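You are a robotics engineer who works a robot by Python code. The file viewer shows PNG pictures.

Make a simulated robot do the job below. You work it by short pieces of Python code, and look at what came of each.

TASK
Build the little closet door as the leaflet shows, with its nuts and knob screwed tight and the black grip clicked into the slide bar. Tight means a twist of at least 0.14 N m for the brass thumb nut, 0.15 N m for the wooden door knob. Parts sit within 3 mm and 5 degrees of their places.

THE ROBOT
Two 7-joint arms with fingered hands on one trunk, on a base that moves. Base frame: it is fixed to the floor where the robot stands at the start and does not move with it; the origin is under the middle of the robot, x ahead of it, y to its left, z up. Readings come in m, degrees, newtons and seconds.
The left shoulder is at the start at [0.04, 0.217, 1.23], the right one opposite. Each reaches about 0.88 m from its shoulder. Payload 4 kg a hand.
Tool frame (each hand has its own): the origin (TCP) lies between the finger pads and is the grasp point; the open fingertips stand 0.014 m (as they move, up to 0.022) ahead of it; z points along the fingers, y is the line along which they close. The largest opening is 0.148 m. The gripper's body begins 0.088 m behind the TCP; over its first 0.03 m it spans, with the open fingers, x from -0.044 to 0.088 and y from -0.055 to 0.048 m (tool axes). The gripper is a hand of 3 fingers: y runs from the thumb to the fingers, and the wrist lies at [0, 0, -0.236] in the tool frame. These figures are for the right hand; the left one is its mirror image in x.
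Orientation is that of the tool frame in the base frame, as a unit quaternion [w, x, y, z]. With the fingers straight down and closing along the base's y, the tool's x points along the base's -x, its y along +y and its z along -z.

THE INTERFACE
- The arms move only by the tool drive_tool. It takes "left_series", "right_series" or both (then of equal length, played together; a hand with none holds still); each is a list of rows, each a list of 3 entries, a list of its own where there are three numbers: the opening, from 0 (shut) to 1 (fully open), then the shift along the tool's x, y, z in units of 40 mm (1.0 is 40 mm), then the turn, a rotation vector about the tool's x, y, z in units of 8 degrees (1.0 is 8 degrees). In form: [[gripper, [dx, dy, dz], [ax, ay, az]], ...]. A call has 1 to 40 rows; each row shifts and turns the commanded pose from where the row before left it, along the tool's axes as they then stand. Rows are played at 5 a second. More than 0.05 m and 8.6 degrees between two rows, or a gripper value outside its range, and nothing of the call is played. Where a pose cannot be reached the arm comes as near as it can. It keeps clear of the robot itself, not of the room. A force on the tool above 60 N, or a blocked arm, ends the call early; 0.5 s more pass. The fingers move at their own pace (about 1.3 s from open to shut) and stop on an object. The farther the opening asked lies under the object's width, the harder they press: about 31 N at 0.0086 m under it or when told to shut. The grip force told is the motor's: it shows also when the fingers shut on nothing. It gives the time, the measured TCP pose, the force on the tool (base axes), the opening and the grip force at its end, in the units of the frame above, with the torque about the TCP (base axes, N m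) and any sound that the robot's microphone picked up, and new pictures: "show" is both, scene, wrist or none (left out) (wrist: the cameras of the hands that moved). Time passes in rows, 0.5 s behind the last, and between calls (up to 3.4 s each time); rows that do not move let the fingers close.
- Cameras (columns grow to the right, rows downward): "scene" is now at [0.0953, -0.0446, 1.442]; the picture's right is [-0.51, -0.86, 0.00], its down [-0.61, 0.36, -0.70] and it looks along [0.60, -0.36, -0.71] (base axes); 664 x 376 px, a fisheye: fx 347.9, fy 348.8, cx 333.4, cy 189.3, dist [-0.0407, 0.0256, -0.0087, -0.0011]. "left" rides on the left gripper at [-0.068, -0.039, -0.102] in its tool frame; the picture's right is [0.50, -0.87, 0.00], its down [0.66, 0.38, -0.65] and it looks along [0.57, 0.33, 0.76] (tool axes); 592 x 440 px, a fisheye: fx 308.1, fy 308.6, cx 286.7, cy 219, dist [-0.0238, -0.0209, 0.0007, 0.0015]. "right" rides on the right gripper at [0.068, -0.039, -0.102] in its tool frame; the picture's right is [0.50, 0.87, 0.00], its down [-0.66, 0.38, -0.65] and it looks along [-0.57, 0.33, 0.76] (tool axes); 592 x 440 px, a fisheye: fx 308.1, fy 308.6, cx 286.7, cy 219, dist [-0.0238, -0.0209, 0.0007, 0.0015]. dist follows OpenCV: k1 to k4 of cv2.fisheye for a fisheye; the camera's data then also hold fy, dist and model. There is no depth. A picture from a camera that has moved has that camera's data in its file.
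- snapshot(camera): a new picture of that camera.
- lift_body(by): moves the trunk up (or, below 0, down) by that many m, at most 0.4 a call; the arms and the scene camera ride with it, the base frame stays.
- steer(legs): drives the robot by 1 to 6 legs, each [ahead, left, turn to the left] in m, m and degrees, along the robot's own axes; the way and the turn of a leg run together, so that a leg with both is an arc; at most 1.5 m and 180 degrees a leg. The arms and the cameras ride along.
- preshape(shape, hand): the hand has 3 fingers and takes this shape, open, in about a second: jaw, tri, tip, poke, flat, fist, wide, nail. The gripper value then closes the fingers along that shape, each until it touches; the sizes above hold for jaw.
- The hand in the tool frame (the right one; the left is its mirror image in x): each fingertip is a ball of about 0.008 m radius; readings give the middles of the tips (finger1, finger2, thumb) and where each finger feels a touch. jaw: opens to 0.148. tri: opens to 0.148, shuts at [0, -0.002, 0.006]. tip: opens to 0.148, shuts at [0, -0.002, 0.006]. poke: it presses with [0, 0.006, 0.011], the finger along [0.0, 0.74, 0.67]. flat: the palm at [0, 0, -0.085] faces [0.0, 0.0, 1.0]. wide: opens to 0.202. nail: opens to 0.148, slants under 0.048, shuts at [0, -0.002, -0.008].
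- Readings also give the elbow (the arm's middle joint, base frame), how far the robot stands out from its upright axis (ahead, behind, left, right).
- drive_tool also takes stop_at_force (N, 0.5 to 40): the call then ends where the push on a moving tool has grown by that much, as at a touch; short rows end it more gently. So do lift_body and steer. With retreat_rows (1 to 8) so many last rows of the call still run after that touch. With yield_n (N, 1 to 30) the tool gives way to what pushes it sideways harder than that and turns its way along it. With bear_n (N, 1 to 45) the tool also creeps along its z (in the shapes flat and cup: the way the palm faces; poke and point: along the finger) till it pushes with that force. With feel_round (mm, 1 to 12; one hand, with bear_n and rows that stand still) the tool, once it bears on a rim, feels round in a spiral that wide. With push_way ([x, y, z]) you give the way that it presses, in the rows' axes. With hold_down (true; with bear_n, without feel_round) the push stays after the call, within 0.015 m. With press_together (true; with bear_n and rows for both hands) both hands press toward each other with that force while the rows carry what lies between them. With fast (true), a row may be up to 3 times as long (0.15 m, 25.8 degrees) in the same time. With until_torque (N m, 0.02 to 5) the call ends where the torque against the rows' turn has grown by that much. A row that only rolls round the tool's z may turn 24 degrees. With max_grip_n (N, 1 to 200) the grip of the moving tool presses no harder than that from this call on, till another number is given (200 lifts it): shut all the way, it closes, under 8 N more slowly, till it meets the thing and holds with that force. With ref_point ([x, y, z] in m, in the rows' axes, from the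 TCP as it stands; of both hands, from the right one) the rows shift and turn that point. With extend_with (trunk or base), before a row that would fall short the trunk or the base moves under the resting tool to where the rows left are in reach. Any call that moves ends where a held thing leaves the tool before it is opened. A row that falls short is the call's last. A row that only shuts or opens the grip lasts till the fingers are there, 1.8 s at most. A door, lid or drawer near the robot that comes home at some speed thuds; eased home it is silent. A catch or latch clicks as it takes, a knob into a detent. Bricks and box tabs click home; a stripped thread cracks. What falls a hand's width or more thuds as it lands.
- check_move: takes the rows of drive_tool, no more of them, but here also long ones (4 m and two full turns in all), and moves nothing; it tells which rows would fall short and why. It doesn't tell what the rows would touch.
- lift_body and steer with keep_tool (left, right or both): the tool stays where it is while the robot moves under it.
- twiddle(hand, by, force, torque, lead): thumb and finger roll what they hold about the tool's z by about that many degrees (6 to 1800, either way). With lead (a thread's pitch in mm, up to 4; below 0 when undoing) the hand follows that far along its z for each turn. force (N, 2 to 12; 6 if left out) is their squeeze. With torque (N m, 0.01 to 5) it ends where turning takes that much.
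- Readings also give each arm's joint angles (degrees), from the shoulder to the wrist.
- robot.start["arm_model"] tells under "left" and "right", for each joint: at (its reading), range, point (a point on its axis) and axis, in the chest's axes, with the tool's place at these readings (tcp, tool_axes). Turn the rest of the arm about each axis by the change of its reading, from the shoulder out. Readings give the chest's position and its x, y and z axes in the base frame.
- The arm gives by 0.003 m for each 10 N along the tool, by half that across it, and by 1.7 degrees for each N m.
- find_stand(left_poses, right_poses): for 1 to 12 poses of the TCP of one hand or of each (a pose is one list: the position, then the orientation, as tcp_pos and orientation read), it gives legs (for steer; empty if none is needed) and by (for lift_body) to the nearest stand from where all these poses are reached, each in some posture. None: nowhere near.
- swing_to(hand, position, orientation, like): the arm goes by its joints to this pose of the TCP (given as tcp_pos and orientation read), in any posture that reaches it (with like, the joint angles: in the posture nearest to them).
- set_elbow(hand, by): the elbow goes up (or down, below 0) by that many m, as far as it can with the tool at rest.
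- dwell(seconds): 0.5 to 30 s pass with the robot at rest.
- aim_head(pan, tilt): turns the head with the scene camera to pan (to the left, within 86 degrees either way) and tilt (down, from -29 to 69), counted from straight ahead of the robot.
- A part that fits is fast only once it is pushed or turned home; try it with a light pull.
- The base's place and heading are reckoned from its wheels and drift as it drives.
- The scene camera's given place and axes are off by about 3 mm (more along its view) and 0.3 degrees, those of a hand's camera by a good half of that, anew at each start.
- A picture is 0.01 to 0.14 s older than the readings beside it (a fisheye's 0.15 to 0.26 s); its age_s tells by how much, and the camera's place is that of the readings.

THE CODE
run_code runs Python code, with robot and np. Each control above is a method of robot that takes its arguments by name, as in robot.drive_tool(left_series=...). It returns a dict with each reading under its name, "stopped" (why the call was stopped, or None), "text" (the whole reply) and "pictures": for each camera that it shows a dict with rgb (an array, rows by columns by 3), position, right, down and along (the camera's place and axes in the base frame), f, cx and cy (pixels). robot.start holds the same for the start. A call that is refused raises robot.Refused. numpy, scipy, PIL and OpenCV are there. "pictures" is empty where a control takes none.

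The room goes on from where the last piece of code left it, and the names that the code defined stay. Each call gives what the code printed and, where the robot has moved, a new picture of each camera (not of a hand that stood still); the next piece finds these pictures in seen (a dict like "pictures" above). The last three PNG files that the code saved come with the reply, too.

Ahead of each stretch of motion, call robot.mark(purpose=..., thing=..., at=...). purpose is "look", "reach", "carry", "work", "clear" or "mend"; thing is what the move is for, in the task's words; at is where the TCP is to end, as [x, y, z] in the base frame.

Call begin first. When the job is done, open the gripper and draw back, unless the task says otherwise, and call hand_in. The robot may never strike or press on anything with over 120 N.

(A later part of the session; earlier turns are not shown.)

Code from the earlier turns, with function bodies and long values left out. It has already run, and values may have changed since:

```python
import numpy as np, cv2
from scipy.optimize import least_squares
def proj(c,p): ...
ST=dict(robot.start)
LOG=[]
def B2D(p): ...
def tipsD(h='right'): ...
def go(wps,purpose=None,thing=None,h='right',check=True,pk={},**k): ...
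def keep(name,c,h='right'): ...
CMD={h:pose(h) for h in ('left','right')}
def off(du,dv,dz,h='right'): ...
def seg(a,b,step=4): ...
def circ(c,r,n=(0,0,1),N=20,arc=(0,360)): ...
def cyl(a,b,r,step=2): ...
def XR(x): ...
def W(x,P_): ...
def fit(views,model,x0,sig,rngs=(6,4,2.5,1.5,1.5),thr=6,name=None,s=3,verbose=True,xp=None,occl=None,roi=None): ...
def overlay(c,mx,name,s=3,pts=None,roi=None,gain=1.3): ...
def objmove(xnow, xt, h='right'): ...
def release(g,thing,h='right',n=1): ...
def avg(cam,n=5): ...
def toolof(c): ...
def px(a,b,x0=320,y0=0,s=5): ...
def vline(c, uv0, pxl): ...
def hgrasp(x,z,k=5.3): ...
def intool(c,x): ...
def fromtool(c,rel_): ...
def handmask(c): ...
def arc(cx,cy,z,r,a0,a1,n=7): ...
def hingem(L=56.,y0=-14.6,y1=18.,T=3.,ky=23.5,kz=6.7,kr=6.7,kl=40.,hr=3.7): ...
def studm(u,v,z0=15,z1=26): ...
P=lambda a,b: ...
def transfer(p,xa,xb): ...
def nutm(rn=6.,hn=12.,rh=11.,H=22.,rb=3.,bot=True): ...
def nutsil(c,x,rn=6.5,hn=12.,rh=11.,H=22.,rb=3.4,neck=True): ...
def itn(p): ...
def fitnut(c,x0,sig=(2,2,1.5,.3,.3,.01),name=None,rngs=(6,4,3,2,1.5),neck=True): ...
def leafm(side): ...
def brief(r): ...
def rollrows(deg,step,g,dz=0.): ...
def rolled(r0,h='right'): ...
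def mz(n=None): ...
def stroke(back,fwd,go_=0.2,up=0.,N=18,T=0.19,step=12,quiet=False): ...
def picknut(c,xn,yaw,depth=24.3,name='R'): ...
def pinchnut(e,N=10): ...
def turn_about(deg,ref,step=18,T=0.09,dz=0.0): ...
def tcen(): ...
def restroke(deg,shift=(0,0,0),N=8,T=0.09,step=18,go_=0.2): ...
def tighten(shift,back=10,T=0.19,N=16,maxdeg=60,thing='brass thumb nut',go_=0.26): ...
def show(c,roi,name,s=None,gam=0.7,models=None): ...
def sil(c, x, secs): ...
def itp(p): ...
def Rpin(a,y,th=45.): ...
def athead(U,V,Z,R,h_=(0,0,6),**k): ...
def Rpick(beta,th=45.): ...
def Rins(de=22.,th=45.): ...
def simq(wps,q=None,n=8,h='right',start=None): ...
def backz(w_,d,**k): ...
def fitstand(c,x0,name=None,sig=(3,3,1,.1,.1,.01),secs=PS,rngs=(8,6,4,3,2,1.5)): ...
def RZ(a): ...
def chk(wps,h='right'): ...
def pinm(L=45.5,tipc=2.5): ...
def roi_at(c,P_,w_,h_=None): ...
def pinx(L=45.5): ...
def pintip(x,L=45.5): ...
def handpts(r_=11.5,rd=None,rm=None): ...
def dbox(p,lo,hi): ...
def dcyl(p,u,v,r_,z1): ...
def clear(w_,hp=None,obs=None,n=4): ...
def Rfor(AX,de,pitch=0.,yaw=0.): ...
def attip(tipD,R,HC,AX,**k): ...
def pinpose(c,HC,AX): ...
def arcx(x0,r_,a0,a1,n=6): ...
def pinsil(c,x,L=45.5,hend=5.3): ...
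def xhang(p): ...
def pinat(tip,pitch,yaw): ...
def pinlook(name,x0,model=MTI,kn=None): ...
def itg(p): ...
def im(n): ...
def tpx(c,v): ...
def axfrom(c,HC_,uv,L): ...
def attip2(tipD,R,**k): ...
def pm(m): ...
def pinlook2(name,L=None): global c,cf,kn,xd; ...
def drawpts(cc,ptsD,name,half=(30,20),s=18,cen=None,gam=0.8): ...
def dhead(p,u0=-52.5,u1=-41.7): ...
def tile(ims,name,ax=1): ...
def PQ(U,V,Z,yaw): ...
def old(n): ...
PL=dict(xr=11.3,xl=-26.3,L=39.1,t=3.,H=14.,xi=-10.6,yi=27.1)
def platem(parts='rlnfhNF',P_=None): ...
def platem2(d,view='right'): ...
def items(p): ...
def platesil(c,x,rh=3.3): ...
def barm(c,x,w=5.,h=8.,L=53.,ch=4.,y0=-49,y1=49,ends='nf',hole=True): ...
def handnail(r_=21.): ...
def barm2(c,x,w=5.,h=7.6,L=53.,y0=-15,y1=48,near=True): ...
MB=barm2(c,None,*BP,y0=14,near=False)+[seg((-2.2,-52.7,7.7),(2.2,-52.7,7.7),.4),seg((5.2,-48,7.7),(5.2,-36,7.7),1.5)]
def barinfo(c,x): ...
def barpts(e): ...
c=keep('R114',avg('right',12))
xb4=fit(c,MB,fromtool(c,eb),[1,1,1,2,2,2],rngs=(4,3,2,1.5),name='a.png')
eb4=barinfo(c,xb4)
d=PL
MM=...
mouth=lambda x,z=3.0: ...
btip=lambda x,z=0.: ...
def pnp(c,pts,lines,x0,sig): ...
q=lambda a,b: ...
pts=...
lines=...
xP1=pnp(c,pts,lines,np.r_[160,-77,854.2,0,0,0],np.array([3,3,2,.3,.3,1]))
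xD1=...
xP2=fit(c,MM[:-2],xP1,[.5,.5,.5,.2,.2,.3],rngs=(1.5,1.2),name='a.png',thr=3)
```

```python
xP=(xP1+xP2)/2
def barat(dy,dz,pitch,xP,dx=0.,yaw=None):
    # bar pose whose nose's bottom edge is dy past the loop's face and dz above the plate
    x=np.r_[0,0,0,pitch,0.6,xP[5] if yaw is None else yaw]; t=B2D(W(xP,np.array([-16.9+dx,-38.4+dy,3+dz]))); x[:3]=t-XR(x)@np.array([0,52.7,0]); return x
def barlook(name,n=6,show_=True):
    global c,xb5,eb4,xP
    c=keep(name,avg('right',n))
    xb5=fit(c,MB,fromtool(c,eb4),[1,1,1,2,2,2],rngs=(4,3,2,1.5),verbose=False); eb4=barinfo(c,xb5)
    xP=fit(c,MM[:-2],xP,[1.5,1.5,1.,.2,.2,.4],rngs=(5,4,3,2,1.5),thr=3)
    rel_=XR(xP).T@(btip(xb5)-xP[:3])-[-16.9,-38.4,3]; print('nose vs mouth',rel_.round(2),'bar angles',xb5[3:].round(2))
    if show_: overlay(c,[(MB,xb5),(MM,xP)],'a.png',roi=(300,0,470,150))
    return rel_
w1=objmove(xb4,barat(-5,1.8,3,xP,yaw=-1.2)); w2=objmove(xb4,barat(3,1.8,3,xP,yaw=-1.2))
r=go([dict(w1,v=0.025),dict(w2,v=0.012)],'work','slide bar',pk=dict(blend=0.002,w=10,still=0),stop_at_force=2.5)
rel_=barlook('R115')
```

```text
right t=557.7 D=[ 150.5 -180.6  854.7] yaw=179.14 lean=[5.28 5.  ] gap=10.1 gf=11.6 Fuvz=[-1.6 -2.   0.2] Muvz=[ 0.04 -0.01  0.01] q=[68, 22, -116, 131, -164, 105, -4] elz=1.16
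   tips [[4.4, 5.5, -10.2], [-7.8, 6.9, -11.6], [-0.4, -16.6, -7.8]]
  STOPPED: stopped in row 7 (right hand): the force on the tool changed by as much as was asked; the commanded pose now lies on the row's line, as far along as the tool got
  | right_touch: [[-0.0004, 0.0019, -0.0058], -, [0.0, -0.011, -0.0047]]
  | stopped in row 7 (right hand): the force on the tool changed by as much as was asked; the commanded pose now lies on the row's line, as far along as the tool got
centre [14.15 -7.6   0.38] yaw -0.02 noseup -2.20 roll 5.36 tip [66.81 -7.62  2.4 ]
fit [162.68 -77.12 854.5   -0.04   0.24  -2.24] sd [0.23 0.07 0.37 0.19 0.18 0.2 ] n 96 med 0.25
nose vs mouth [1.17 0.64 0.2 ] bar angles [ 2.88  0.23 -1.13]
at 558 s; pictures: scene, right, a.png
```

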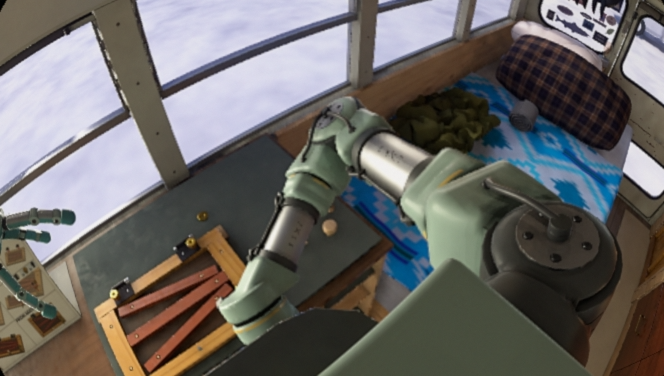

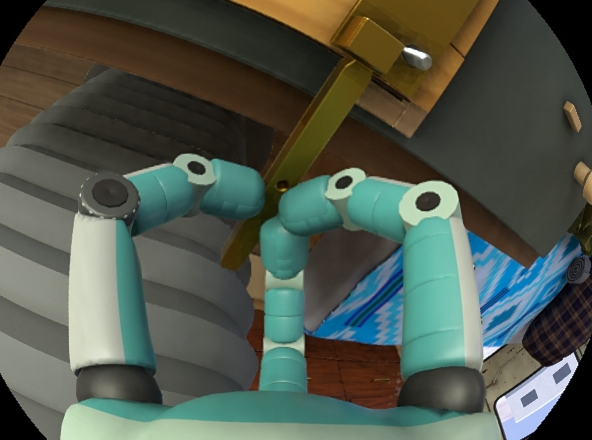

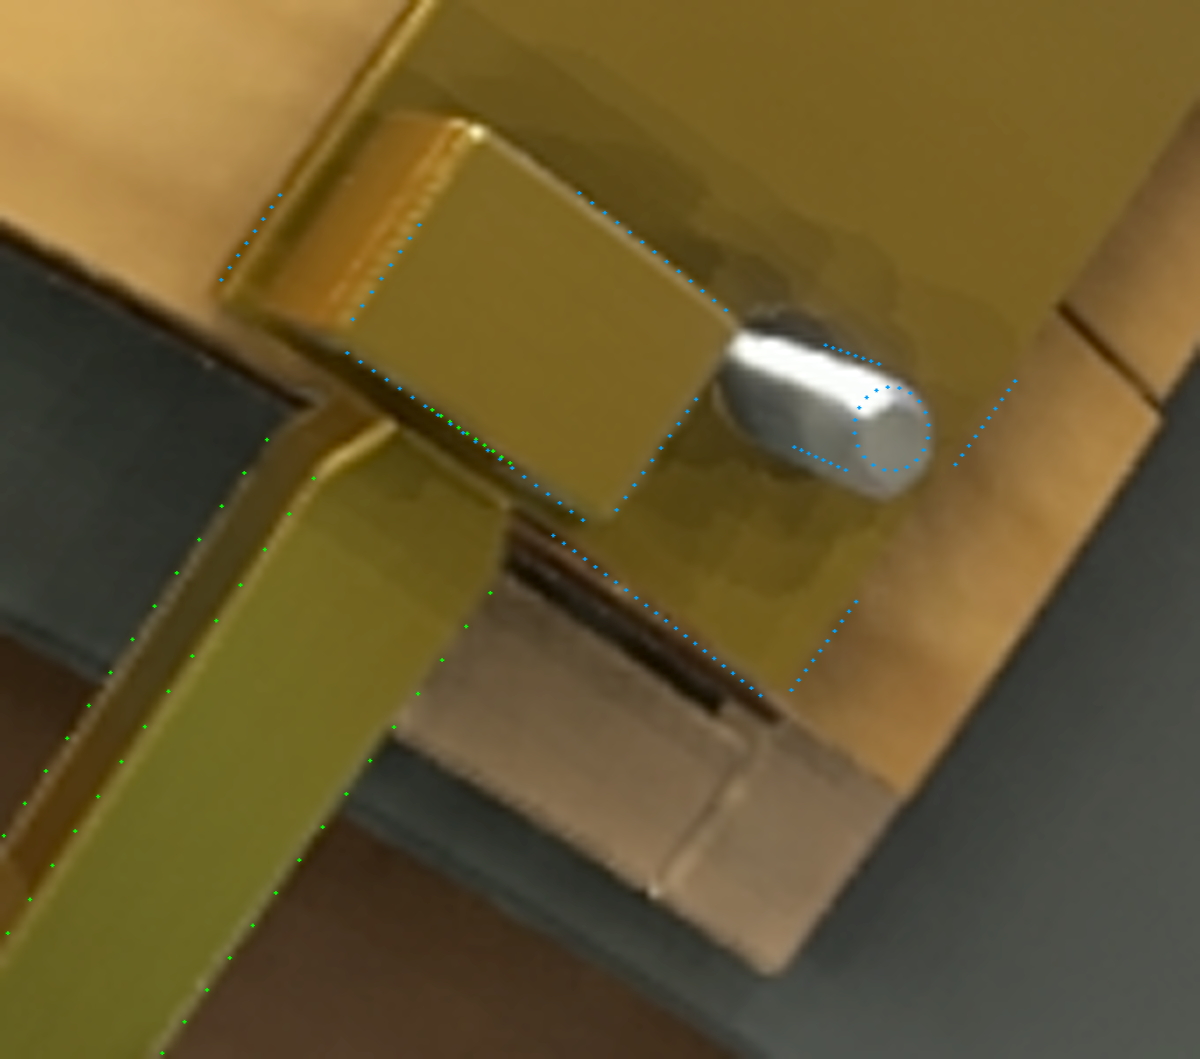

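```python
e114=intool(im('R114'),xb4)
xb5=fit(c,MB,fromtool(c,e114),[.7,.7,.7,1,1,1],rngs=(1.8,1.3)); eb4=barinfo(c,xb5)
MM2=[seg((d['xo']+.7,-d['Lo'],d['H']-.3),(d['xi']-.7,-d['Lo'],d['H']-.3),.7),seg((d['xi'],-d['Lo']+1,d['H']-.3),(d['xi'],-d['yi']-4,d['H']-.3),.7),seg((d['xo']+1,-d['yi'],d['H']-.3),(d['xi']-1,-d['yi'],d['H']-.3),.7),
    seg((d['xl'],-d['L']+1,0.3),(d['xl'],-24,0.3),.7),seg((d['xr'],-d['L']+1,2.7),(d['xr'],-d['L']+8,2.7),.7),seg((d['xr'],-22,2.7),(d['xr'],-2,2.7),.7),seg((-8,-d['L'],2.7),(d['xr']-1,-d['L'],2.7),.7)]
xP=fit(c,MM2,xP,[1.5,1.5,1.5,.2,.2,.6],rngs=(2,1.5,1.2),thr=3)
print((XR(xP).T@(btip(xb5)-xP[:3])-[-16.9,-38.4,3]).round(2),xb5[3:])
MDC=[seg((180,-118,13.8),(180,-80,13.8),1),seg((170,-90,14),(179,-90,14),.7),seg((110,-120,13.8),(128,-120,13.8),1),cyl((157.5,-105,19),(157.5,-105,25),2.9,.7),circ((157.5,-105,27.4),2.1)]
xD=fit(c,MDC,np.r_[4.5,3,840,0,0,0],[3,3,2,.2,.2,1],rngs=(4,3,2,1.5),thr=3); print(B2D(W(xD,np.array([157.5,-80,14]))))
overlay(c,[(MB,xb5),(MM2,xP),(MDC,xD)],'a.png',roi=(300,0,500,130)); show(c,(325,20,415,100),'b.png',13)
print(B2D(CMD['right'][0]),B2D(w1['p']),B2D(toolof(c)[0]),B2D(toolof(im('R114'))[0]))
```

```text
fit [ 144.9  -168.12  854.04    3.03    0.54   -0.88] sd [0.12 0.07 0.24 0.26 0.51 0.16] n 92 med 0.14
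centre [12.82 -7.23  1.4 ] yaw -0.23 noseup -2.03 roll 5.70 tip [65.48 -7.45  3.26]
fit [162.12 -77.16 854.72  -0.16   0.32  -2.11] sd [0.19 0.07 0.33 0.18 0.19 0.21] n 125 med 0.19
[ 1.92 -0.52 -1.08] [ 3.0338  0.5443 -0.8752]
fit [  6.22   3.11 838.73   0.13   0.01   0.06] sd [0.28 0.44 0.98 0.18 0.17 0.22] n 104 med 0.29
[163.8137 -76.7402 852.518 ]
b.png origin 325 20 scale 13
[ 150.5485 -180.6489  854.7   ] [ 149.7039 -185.6609  855.4865] [ 151.7597 -181.178   854.9434] [ 146.7779 -195.5333  856.966 ]
at 558 s; pictures: a.png, b.png
```

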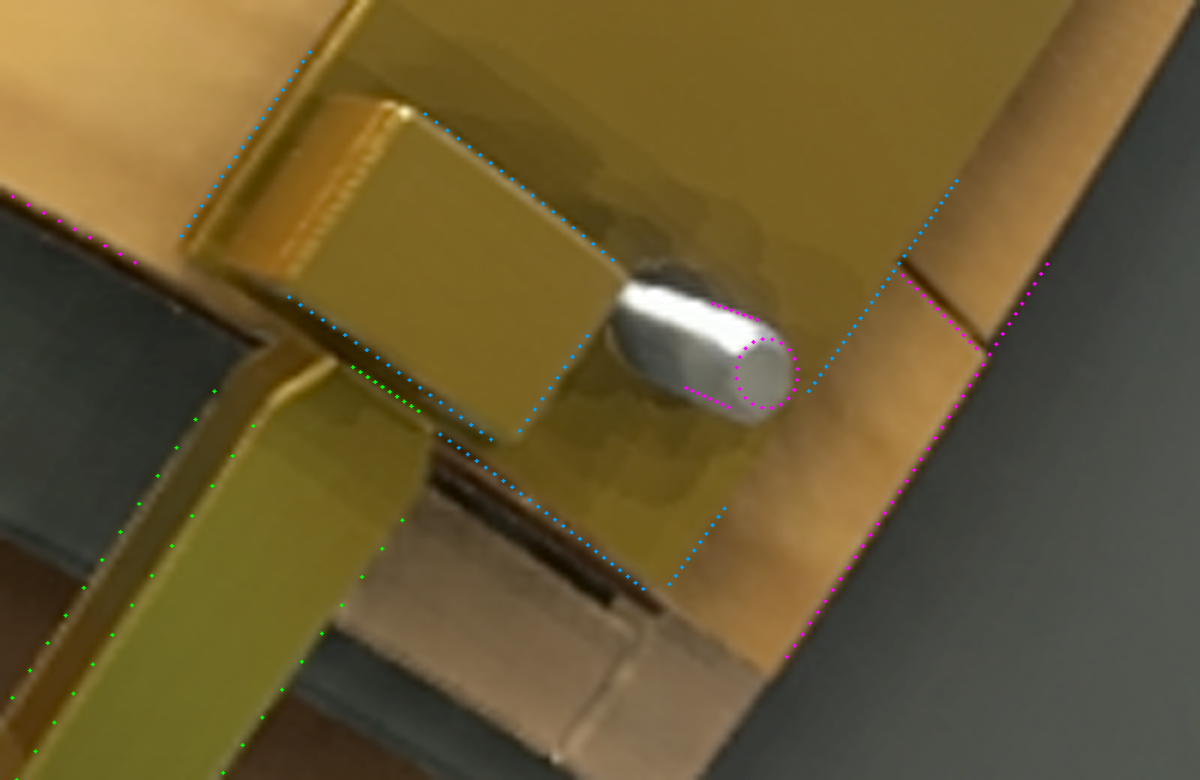

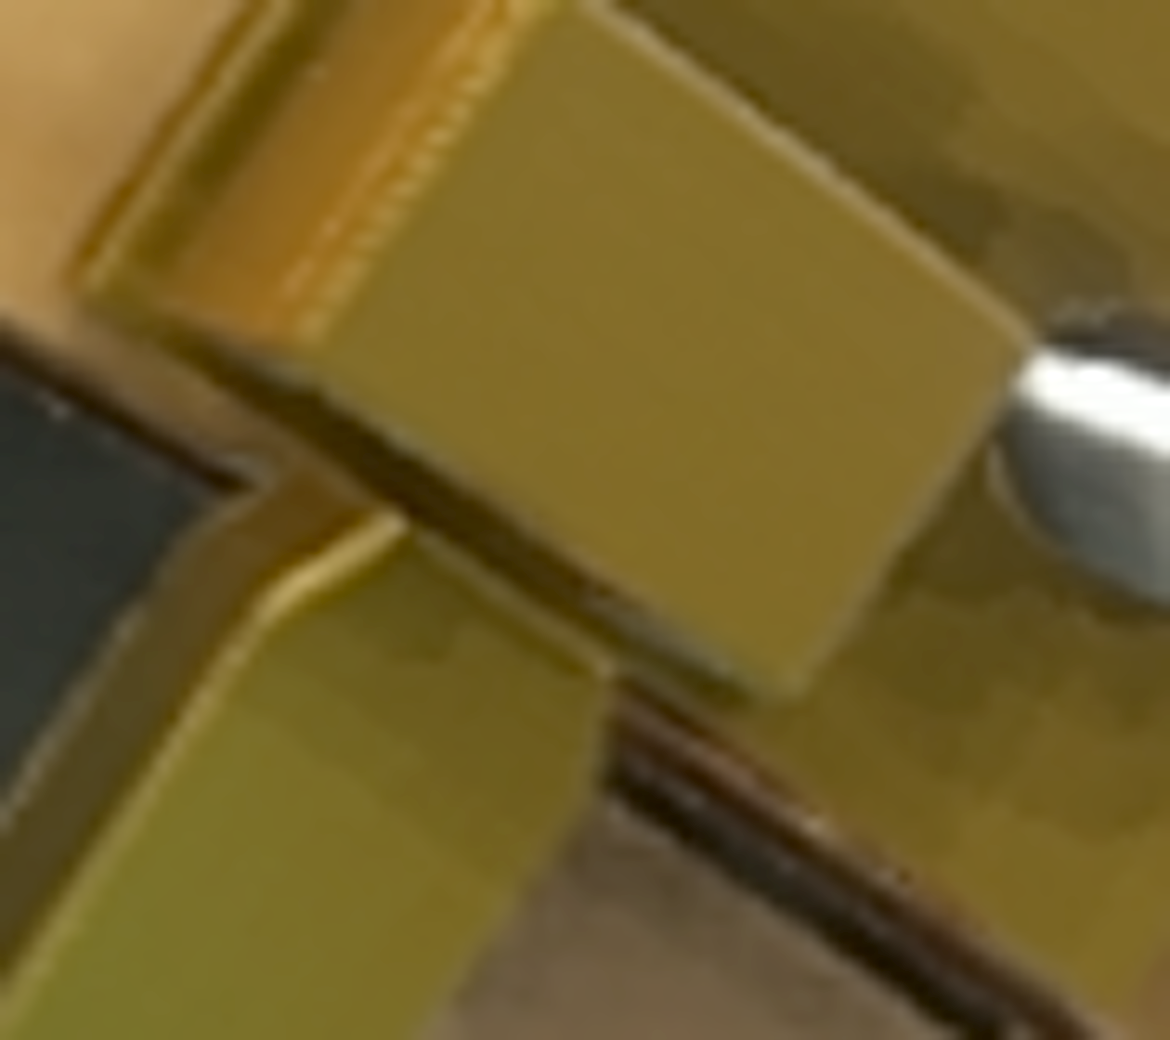

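```python
ws=[objmove(xb5,barat(-2.2,0.2,4.5,xP,dx=1.0,yaw=-1.5)),objmove(xb5,barat(-2.0,2.0,8,xP,dx=0.2,yaw=-1.5)),objmove(xb5,barat(3.5,2.2,8,xP,dx=0.2,yaw=-1.5))]
r=go(ws,'work','slide bar',pk=dict(v=0.012,blend=0.001,w=10,still=0),stop_at_force=2.5)
MBn=[m for i,m in enumerate(MB) if i!=3]
def barlook(name,n=6,model=None):
    global c,xb5,eb4,xP
    c=keep(name,avg('right',n)); model=model or MBn
    xb5=fit(c,model,fromtool(c,eb4),[.7,.7,.7,1.5,1.5,1.5],rngs=(3,2,1.3),verbose=False); eb4=barinfo(c,xb5)
    xP=fit(c,MM2,xP,[1.5,1.5,1.5,.2,.2,.4],rngs=(5,4,3,2,1.3),thr=3)
    rel_=XR(xP).T@(btip(xb5)-xP[:3])-[-16.9,-38.4,3]; print('nose vs mouth',rel_.round(2),'bar angles',xb5[3:].round(2))
    overlay(c,[(MB,xb5),(MM2,xP)],'a.png',roi=(300,0,480,150)); show(c,(325,20,415,100),'b.png',13)
    return rel_
rel_=barlook('R116')
```

```text
right t=559.3 D=[ 146.6 -177.8  851.1] yaw=178.49 lean=[5.15 9.63] gap=10.1 gf=12.3 Fuvz=[-0.1 -1.1  0.2] Muvz=[0.   0.03 0.  ] q=[78, 14, -130, 132, -164, 96, 15] elz=1.20
   tips [[4.4, 5.5, -10.2], [-7.8, 6.9, -11.6], [-0.4, -16.6, -7.8]]
  | right_touch: [[0.0006, 0.0013, -0.0067], -, [0.0002, -0.0117, -0.0045]]
centre [13.18 -7.38  1.27] yaw -0.07 noseup -2.17 roll 5.68 tip [65.84 -7.44  3.26]
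fit [161.68 -77.83 855.47  -0.32   0.46  -2.17] sd [0.19 0.09 0.32 0.19 0.18 0.24] n 127 med 0.31
nose vs mouth [0.66 2.93 1.38] bar angles [ 7.73  0.63 -1.6 ]
b.png origin 325 20 scale 13
at 559 s; pictures: scene, right, a.png, b.png
```

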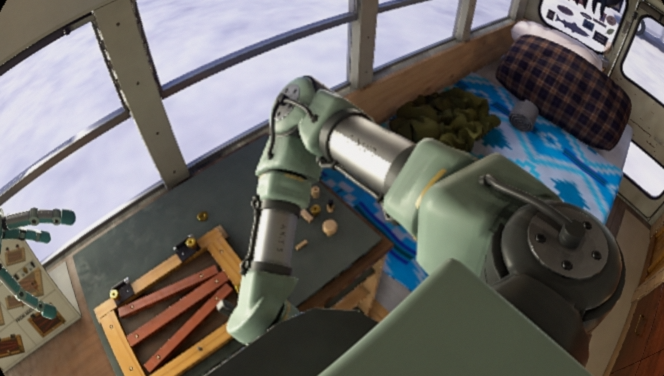

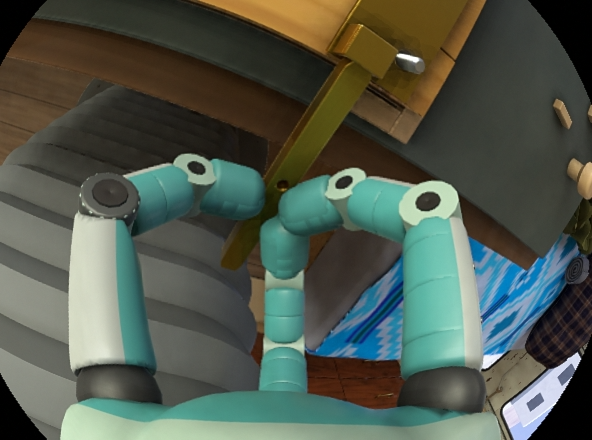

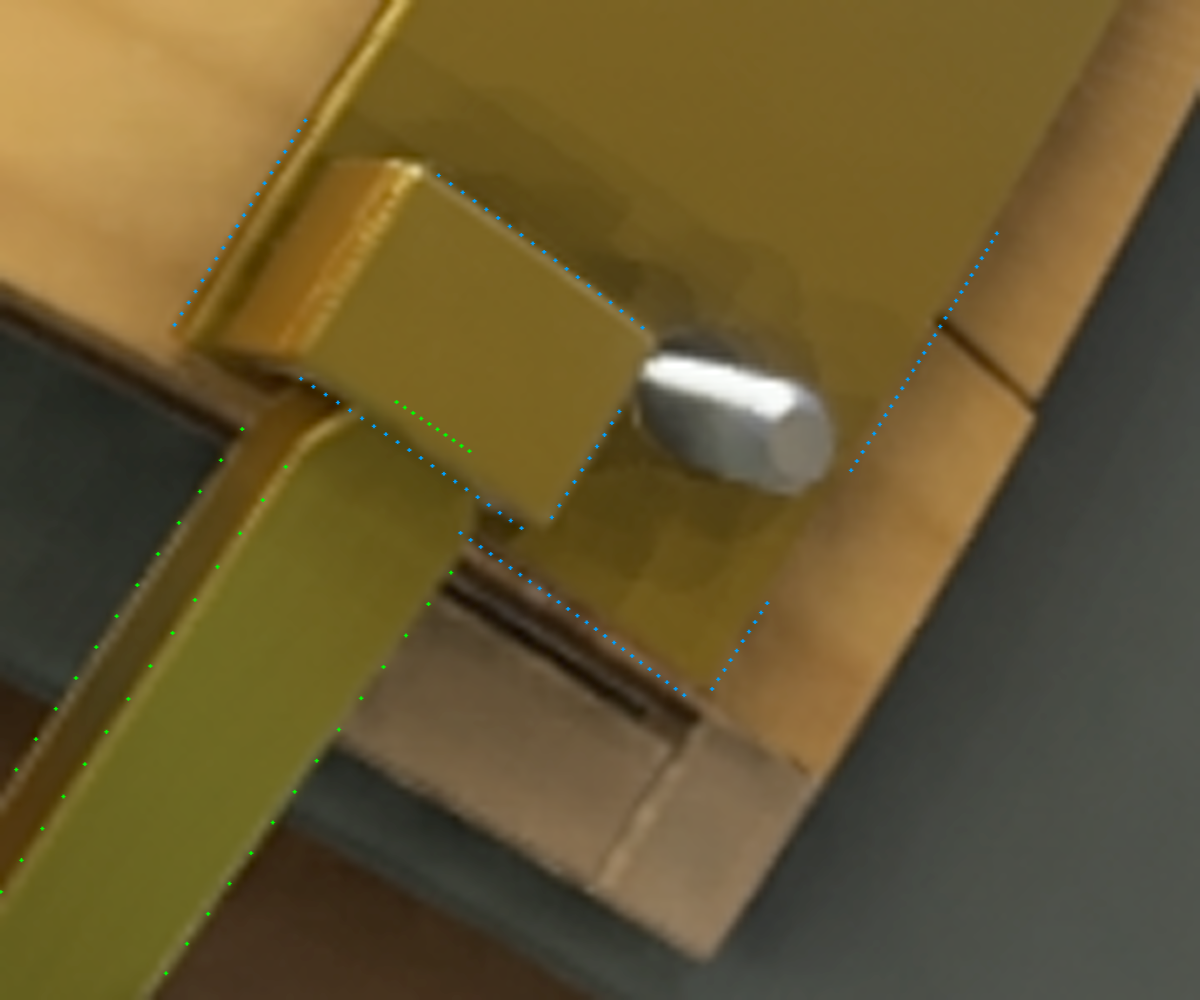

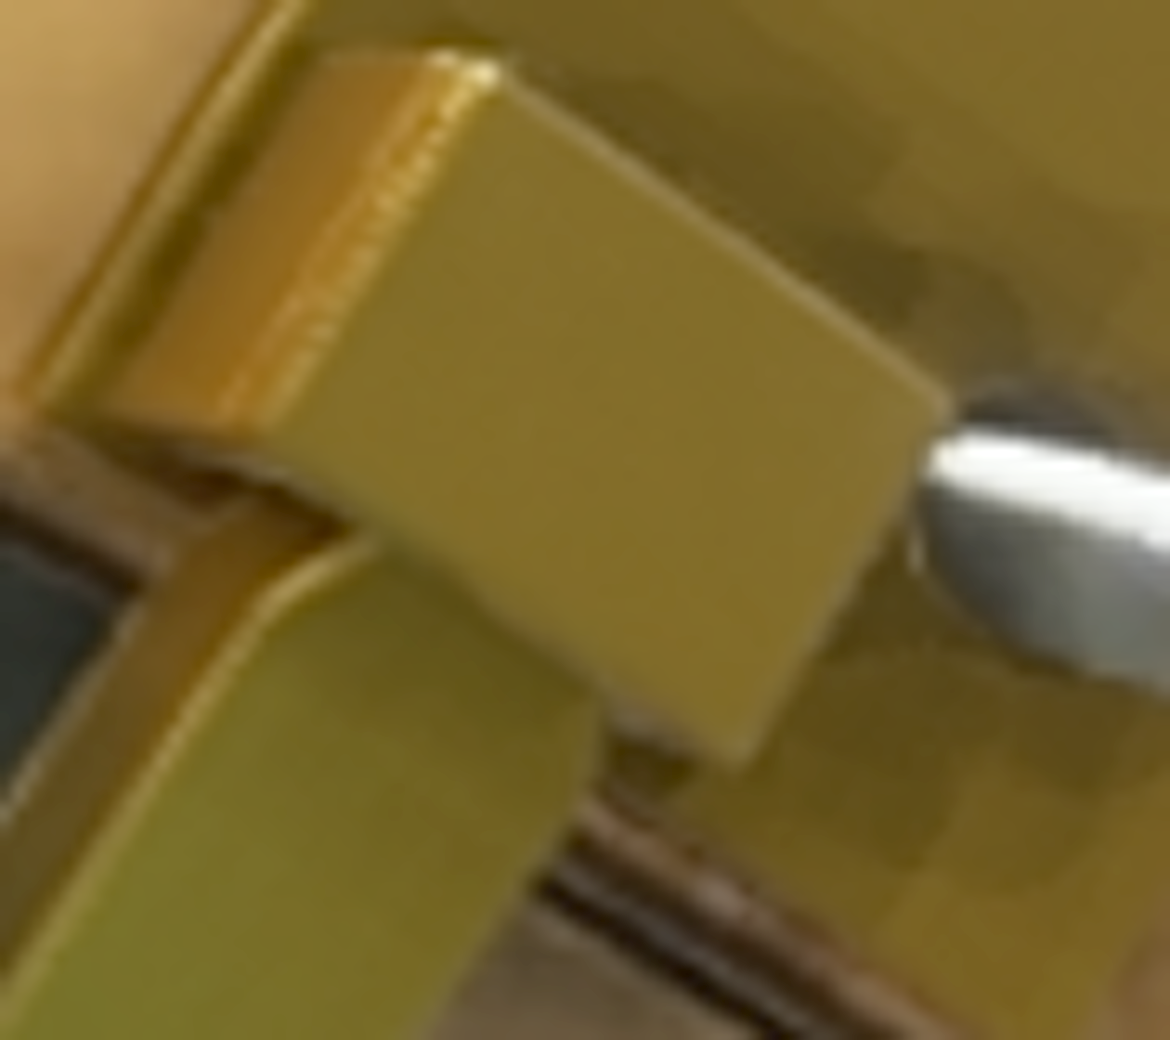

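```python
ws=[objmove(xb5,barat(4.5,1.2,2.5,xP,dx=0.4,yaw=-1.6)),objmove(xb5,barat(8,1.1,0.4,xP,dx=0.3,yaw=-1.6)),objmove(xb5,barat(20,1.1,0.2,xP,dx=0.3,yaw=-1.6))]
r=go(ws,'work','slide bar',pk=dict(v=0.015,blend=0.002,w=9,still=0),stop_at_force=3)
rel_=barlook('R117',model=[seg((5.2,8,7.7),(5.2,28,7.7),1.5),seg((-5.2,4,.2),(-5.2,28,.2),1.5),seg((-5,4,7.8),(-5,28,7.8),1.5)]+MB[4:])
```

```text
right t=561.8 D=[ 148.4 -160.6  860.3] yaw=178.32 lean=[4.9  2.51] gap=10.1 gf=12.6 Fuvz=[0.6 0.5 0. ] Muvz=[-0.    0.01 -0.02] q=[80, 19, -125, 128, -149, 87, 6] elz=1.22
   tips [[4.4, 5.5, -10.2], [-7.8, 6.9, -11.6], [-0.4, -16.6, -7.8]]
  | right_touch: [[0.0007, 0.0023, -0.0052], -, [-0.0002, -0.0102, -0.0049]]
centre [13.44 -7.36  1.04] yaw 0.28 noseup -2.03 roll 6.11 tip [66.11 -7.11  2.9 ]
fit [162.58 -75.89 853.58  -0.24   0.53  -1.24] sd [0.19 0.11 0.33 0.19 0.19 0.23] n 132 med 0.2
nose vs mouth [-1.09 19.17  3.48] bar angles [ 0.68  1.37 -2.03]
b.png origin 325 20 scale 13
at 562 s; pictures: scene, right, a.png, b.png
```

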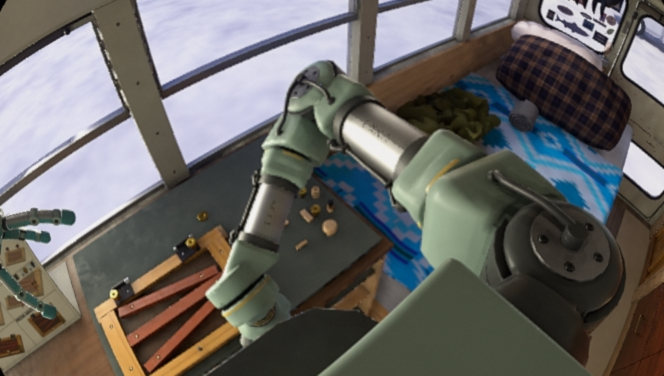

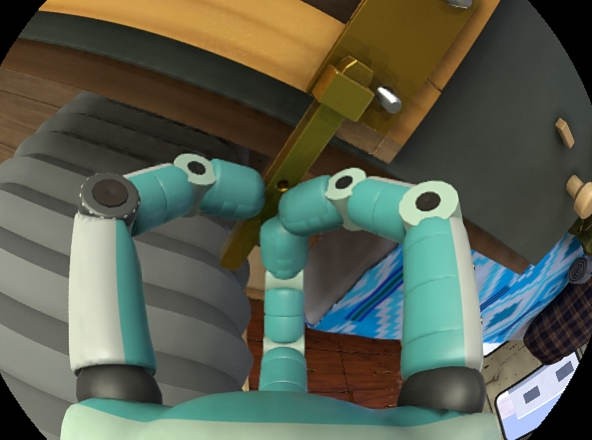

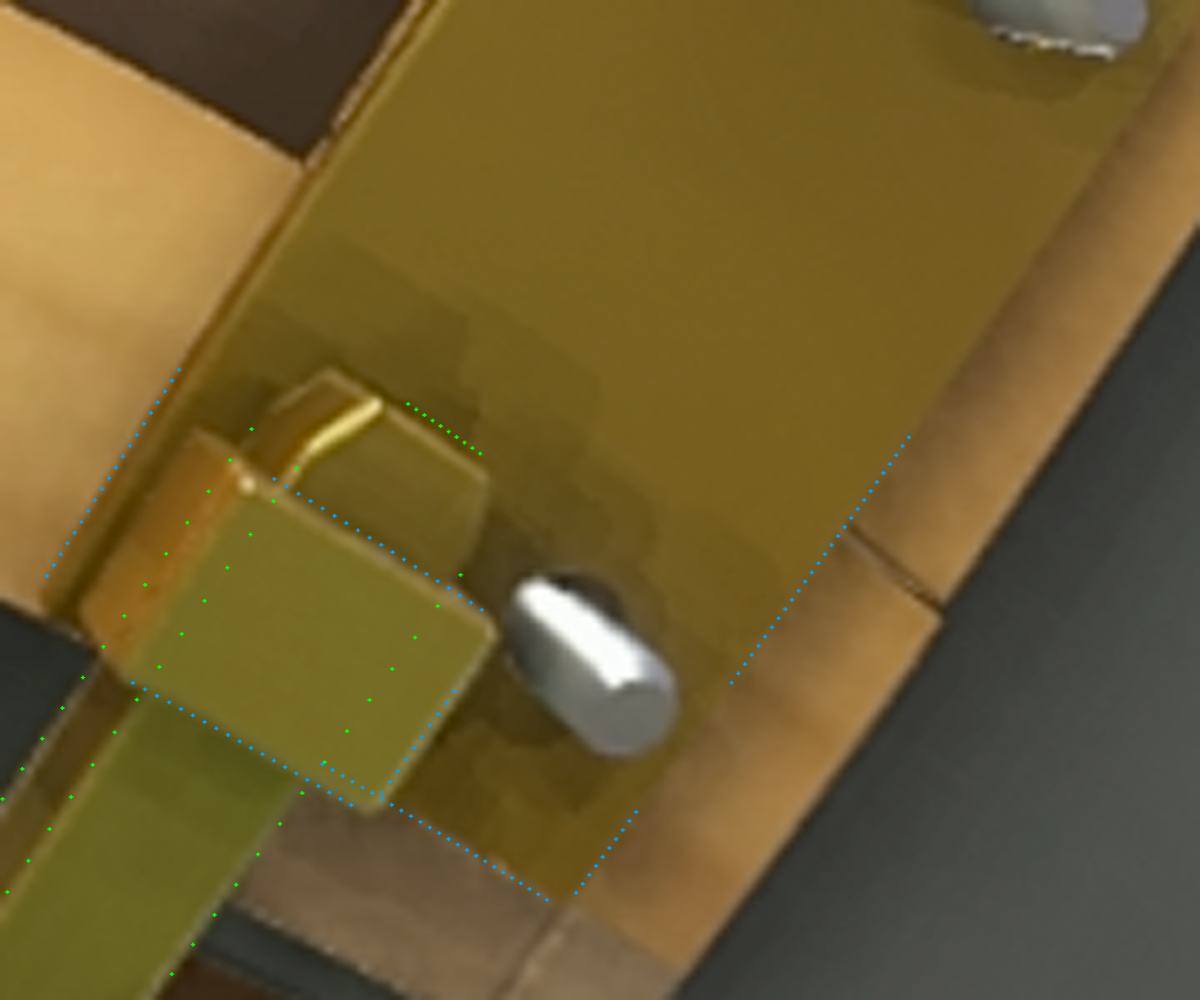

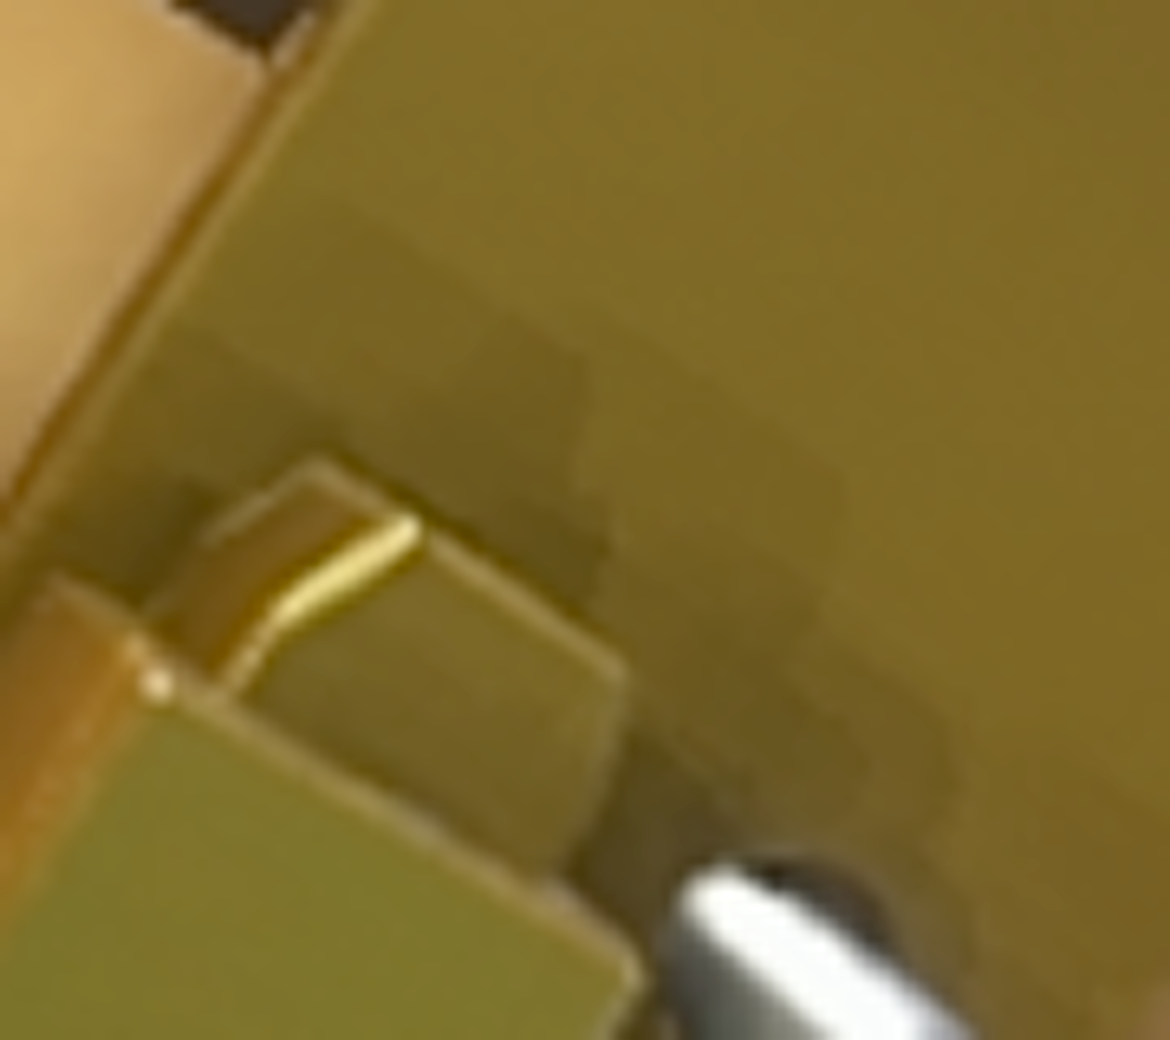

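```python
Rc=CMD['right'][1]
r=go([dict(p=off(0.8,14,-1.2),R=Rc)],'work','slide bar',pk=dict(v=0.02,still=2),stop_at_force=3)
c=keep('R118',avg('right',8))
MB3=[seg((5.2,42,7.7),(5.2,48,7.7),1),seg((-5.2,36,.2),(-5.2,48,.2),1),seg((-5,36,7.8),(-5,48,7.8),1),seg((5.2,8,7.7),(5.2,16,7.7),1.5),seg((-5.2,2,.2),(-5.2,14,.2),1.5),seg((-5,2,7.8),(-5,14,7.8),1.5)]+MB[3:]
xb5=fit(c,MB3,fromtool(c,eb4),[.7,.7,.7,1.5,1.5,1.5],rngs=(3,2,1.3)); eb4=barinfo(c,xb5)
MM3=MM2[:4]+[seg((d['xl'],-24,0.3),(d['xl'],20,0.3),1.5),seg((d['xr'],-22,2.7),(d['xr'],15,2.7),1.5),seg((d['xr'],-d['L']+1,2.7),(d['xr'],-d['L']+6,2.7),.7),seg((-4,-d['L'],2.7),(d['xr']-1,-d['L'],2.7),.7)]
xP=fit(c,MM3,xP,[1.5,1.5,1.5,.2,.2,.6],rngs=(5,4,3,2,1.3),thr=3)
print((XR(xP).T@(btip(xb5)-xP[:3])-[-16.9,-38.4,3]).round(2),xb5[3:])
overlay(c,[(MB3,xb5),(MM3,xP)],'a.png',roi=(260,0,480,210))
```

```text
right t=563.5 D=[ 148.5 -146.5  859.6] yaw=178.32 lean=[4.9  2.51] gap=10.1 gf=12.3 Fuvz=[ 0.6 -0.2 -0.1] Muvz=[ 0.   -0.01  0.02] q=[80, 19, -124, 126, -147, 86, 3] elz=1.22
   tips [[4.4, 5.5, -10.2], [-7.8, 6.9, -11.6], [-0.4, -16.6, -7.8]]
  | right_mean force: [0.08, 0.49, -0.63]
  | right_touch: [[0.0016, 0.0017, -0.0052], -, [-0.0004, -0.0115, -0.0057]]
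fit [ 142.52 -133.11  859.72    1.18    0.81   -1.72] sd [0.11 0.08 0.25 0.27 0.57 0.13] n 93 med 0.13
centre [12.95 -7.22  1.42] yaw 0.01 noseup -1.47 roll 5.57 tip [65.64 -7.21  2.77]
fit [161.01 -75.88 855.18  -0.28   0.59  -0.03] sd [0.12 0.12 0.35 0.16 0.19 0.12] n 143 med 0.22
[-0.05 33.8   2.43] [ 1.1822  0.8108 -1.723 ]
at 564 s; pictures: scene, right, a.png
```

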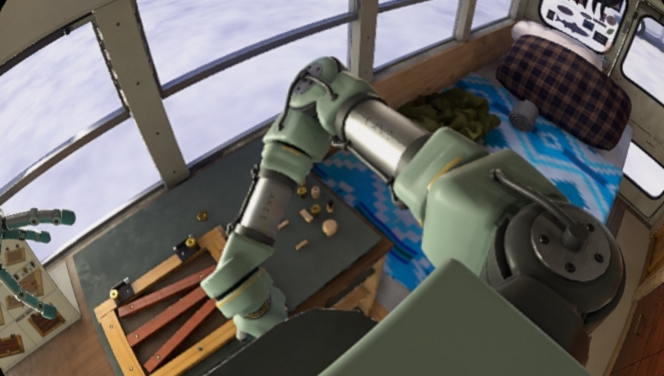

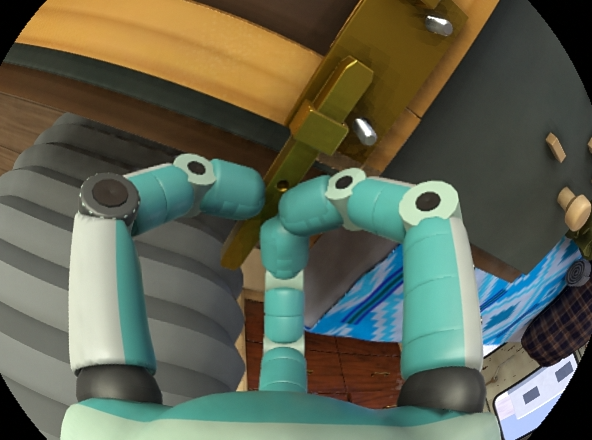

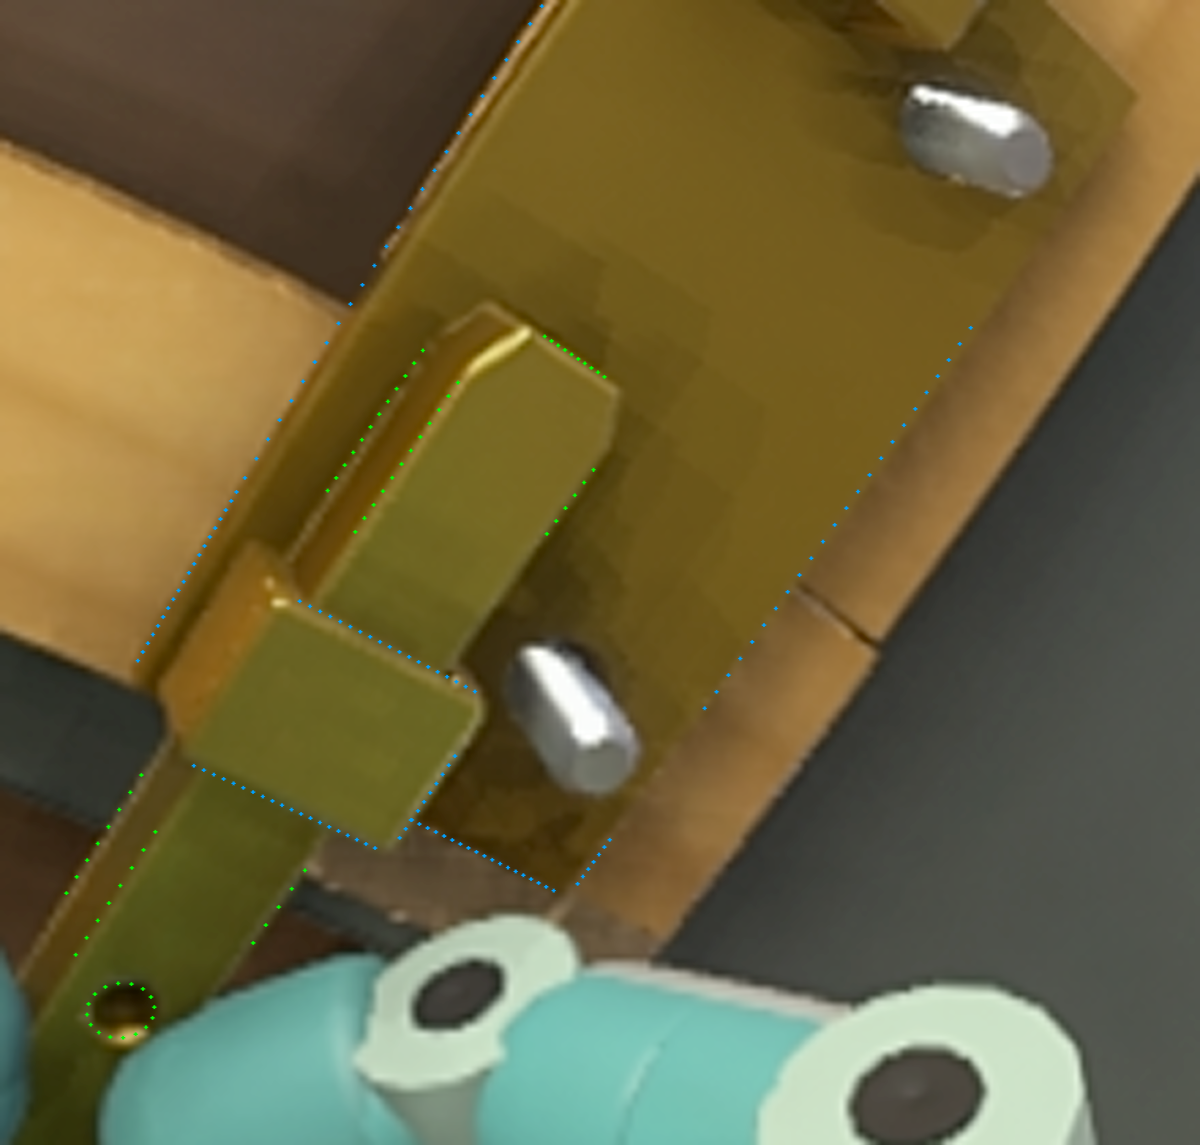

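```python
xt=barat(42.5,1.9,1.0,xP,dx=0.0,yaw=-0.2); xt[4]=xb5[4]
r=go([objmove(xb5,xt)],'work','slide bar',pk=dict(v=0.02,w=5,still=0),stop_at_force=3)
print(r['stopped'])
release(0.17,'slide bar')
c=keep('R119',avg('right',10))
show(c,(210,0,480,280),'b.png',4)
```

```text
right t=564.7 D=[ 150.2 -138.   859.2] yaw=179.83 lean=[4.75 2.55] gap=10.1 gf=12.0 Fuvz=[ 0.5 -0.3  1.5] Muvz=[ 0.04 -0.04 -0.03] q=[81, 20, -125, 124, -146, 84, 1] elz=1.22
   tips [[4.4, 5.5, -10.2], [-9.3, 5.4, -11.3], [-0.4, -16.6, -7.8]]
  | right_touch: [[0.001, 0.0028, -0.0057], -, [0.0, -0.0116, -0.0051]]
None
b.png origin 210 0 scale 4
at 566 s; pictures: scene, right, b.png
```

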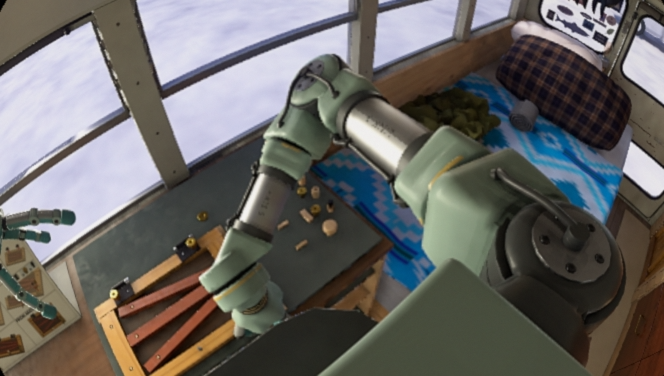

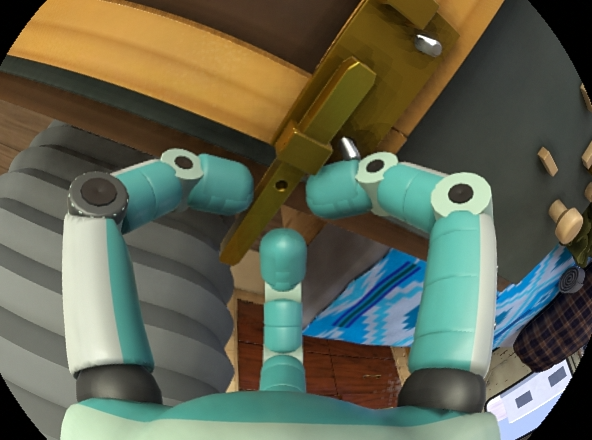

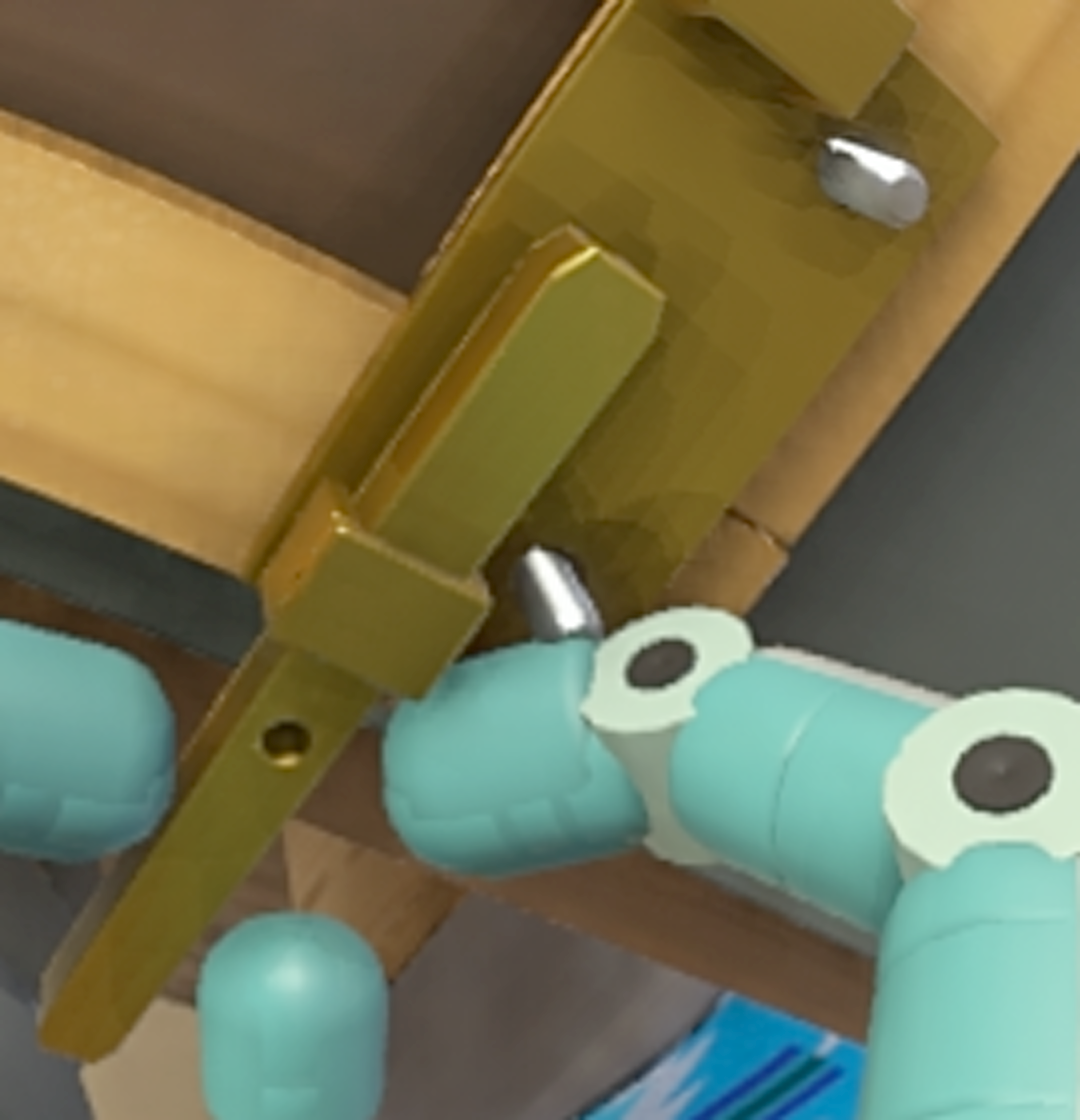

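```python
print(ST['right_ft_force'],LOG[-1].get('right_touch'),tipsD() if callable(tipsD) else '')
MB4=[seg((5.2,34,7.7),(5.2,48,7.7),1),seg((-5.2,27,.2),(-5.2,48,.2),1),seg((-5,27,7.8),(-5,48,7.8),1),seg((5.2,-48,7.7),(5.2,4,7.7),2),seg((-5.2,-5,.2),(-5.2,5,.2),1.5),seg((-5,-5,7.8),(-5,5,7.8),1.5)]+MB[3:6]
x0=fromtool(c,eb4); x0[3]+=2.5; x0[2]-=1
xb5=fit(c,MB4,x0,[1,1,1.5,3,2,2],rngs=(5,4,3,2,1.3)); eb4=barinfo(c,xb5)
MM4=MM3[:-2]+[seg((d['xi']+4,d['L'],2.7),(d['xr']-1,d['L'],2.7),1.),seg((d['xo']+3,d['yi'],d['H']-.3),(d['xi']-1,d['yi'],d['H']-.3),1.),seg((d['xi'],d['yi']+1,d['H']-.3),(d['xi'],d['Lo']-1,d['H']-.3),1.),seg((d['xr'],15,2.7),(d['xr'],38,2.7),1.5)]
xP=fit(c,MM4,xP,[1.5,1.5,1.5,.3,.3,.6],rngs=(4,3,2,1.3),thr=3)
inP=lambda p:XR(xP).T@(np.array(p)-xP[:3])-[-16.9,0,3]
print('nose',inP(btip(xb5)).round(2),'rear',inP(B2D(W(xb5,np.array([0,-52.7,0])))).round(2),xb5[3:])
overlay(c,[(MB4,xb5),(MM4,xP)],'a.png',roi=(210,0,480,280))
```

```text
[0.1, -0.4, -0.5] None [[ 158.9676 -122.2736  869.0009]
 [ 159.8715 -156.5995  866.5344]
 [ 128.7921 -139.3454  865.018 ]]
fit [ 143.2  -124.37  857.73    4.17   -0.15   -0.44] sd [0.1  0.09 0.23 0.23 0.48 0.12] n 131 med 0.16
centre [13.56 -7.64  0.96] yaw 0.52 noseup 1.45 roll 4.71 tip [66.25 -7.16 -0.38]
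fit [160.93 -76.98 853.63   0.05   0.59  -0.8 ] sd [0.06 0.05 0.13 0.2  0.24 0.1 ] n 158 med 0.17
nose [-0.58  4.93  4.74] rear [   0.17 -100.2    -2.81] [ 4.1679 -0.1499 -0.4398]
at 566 s; pictures: a.png
```

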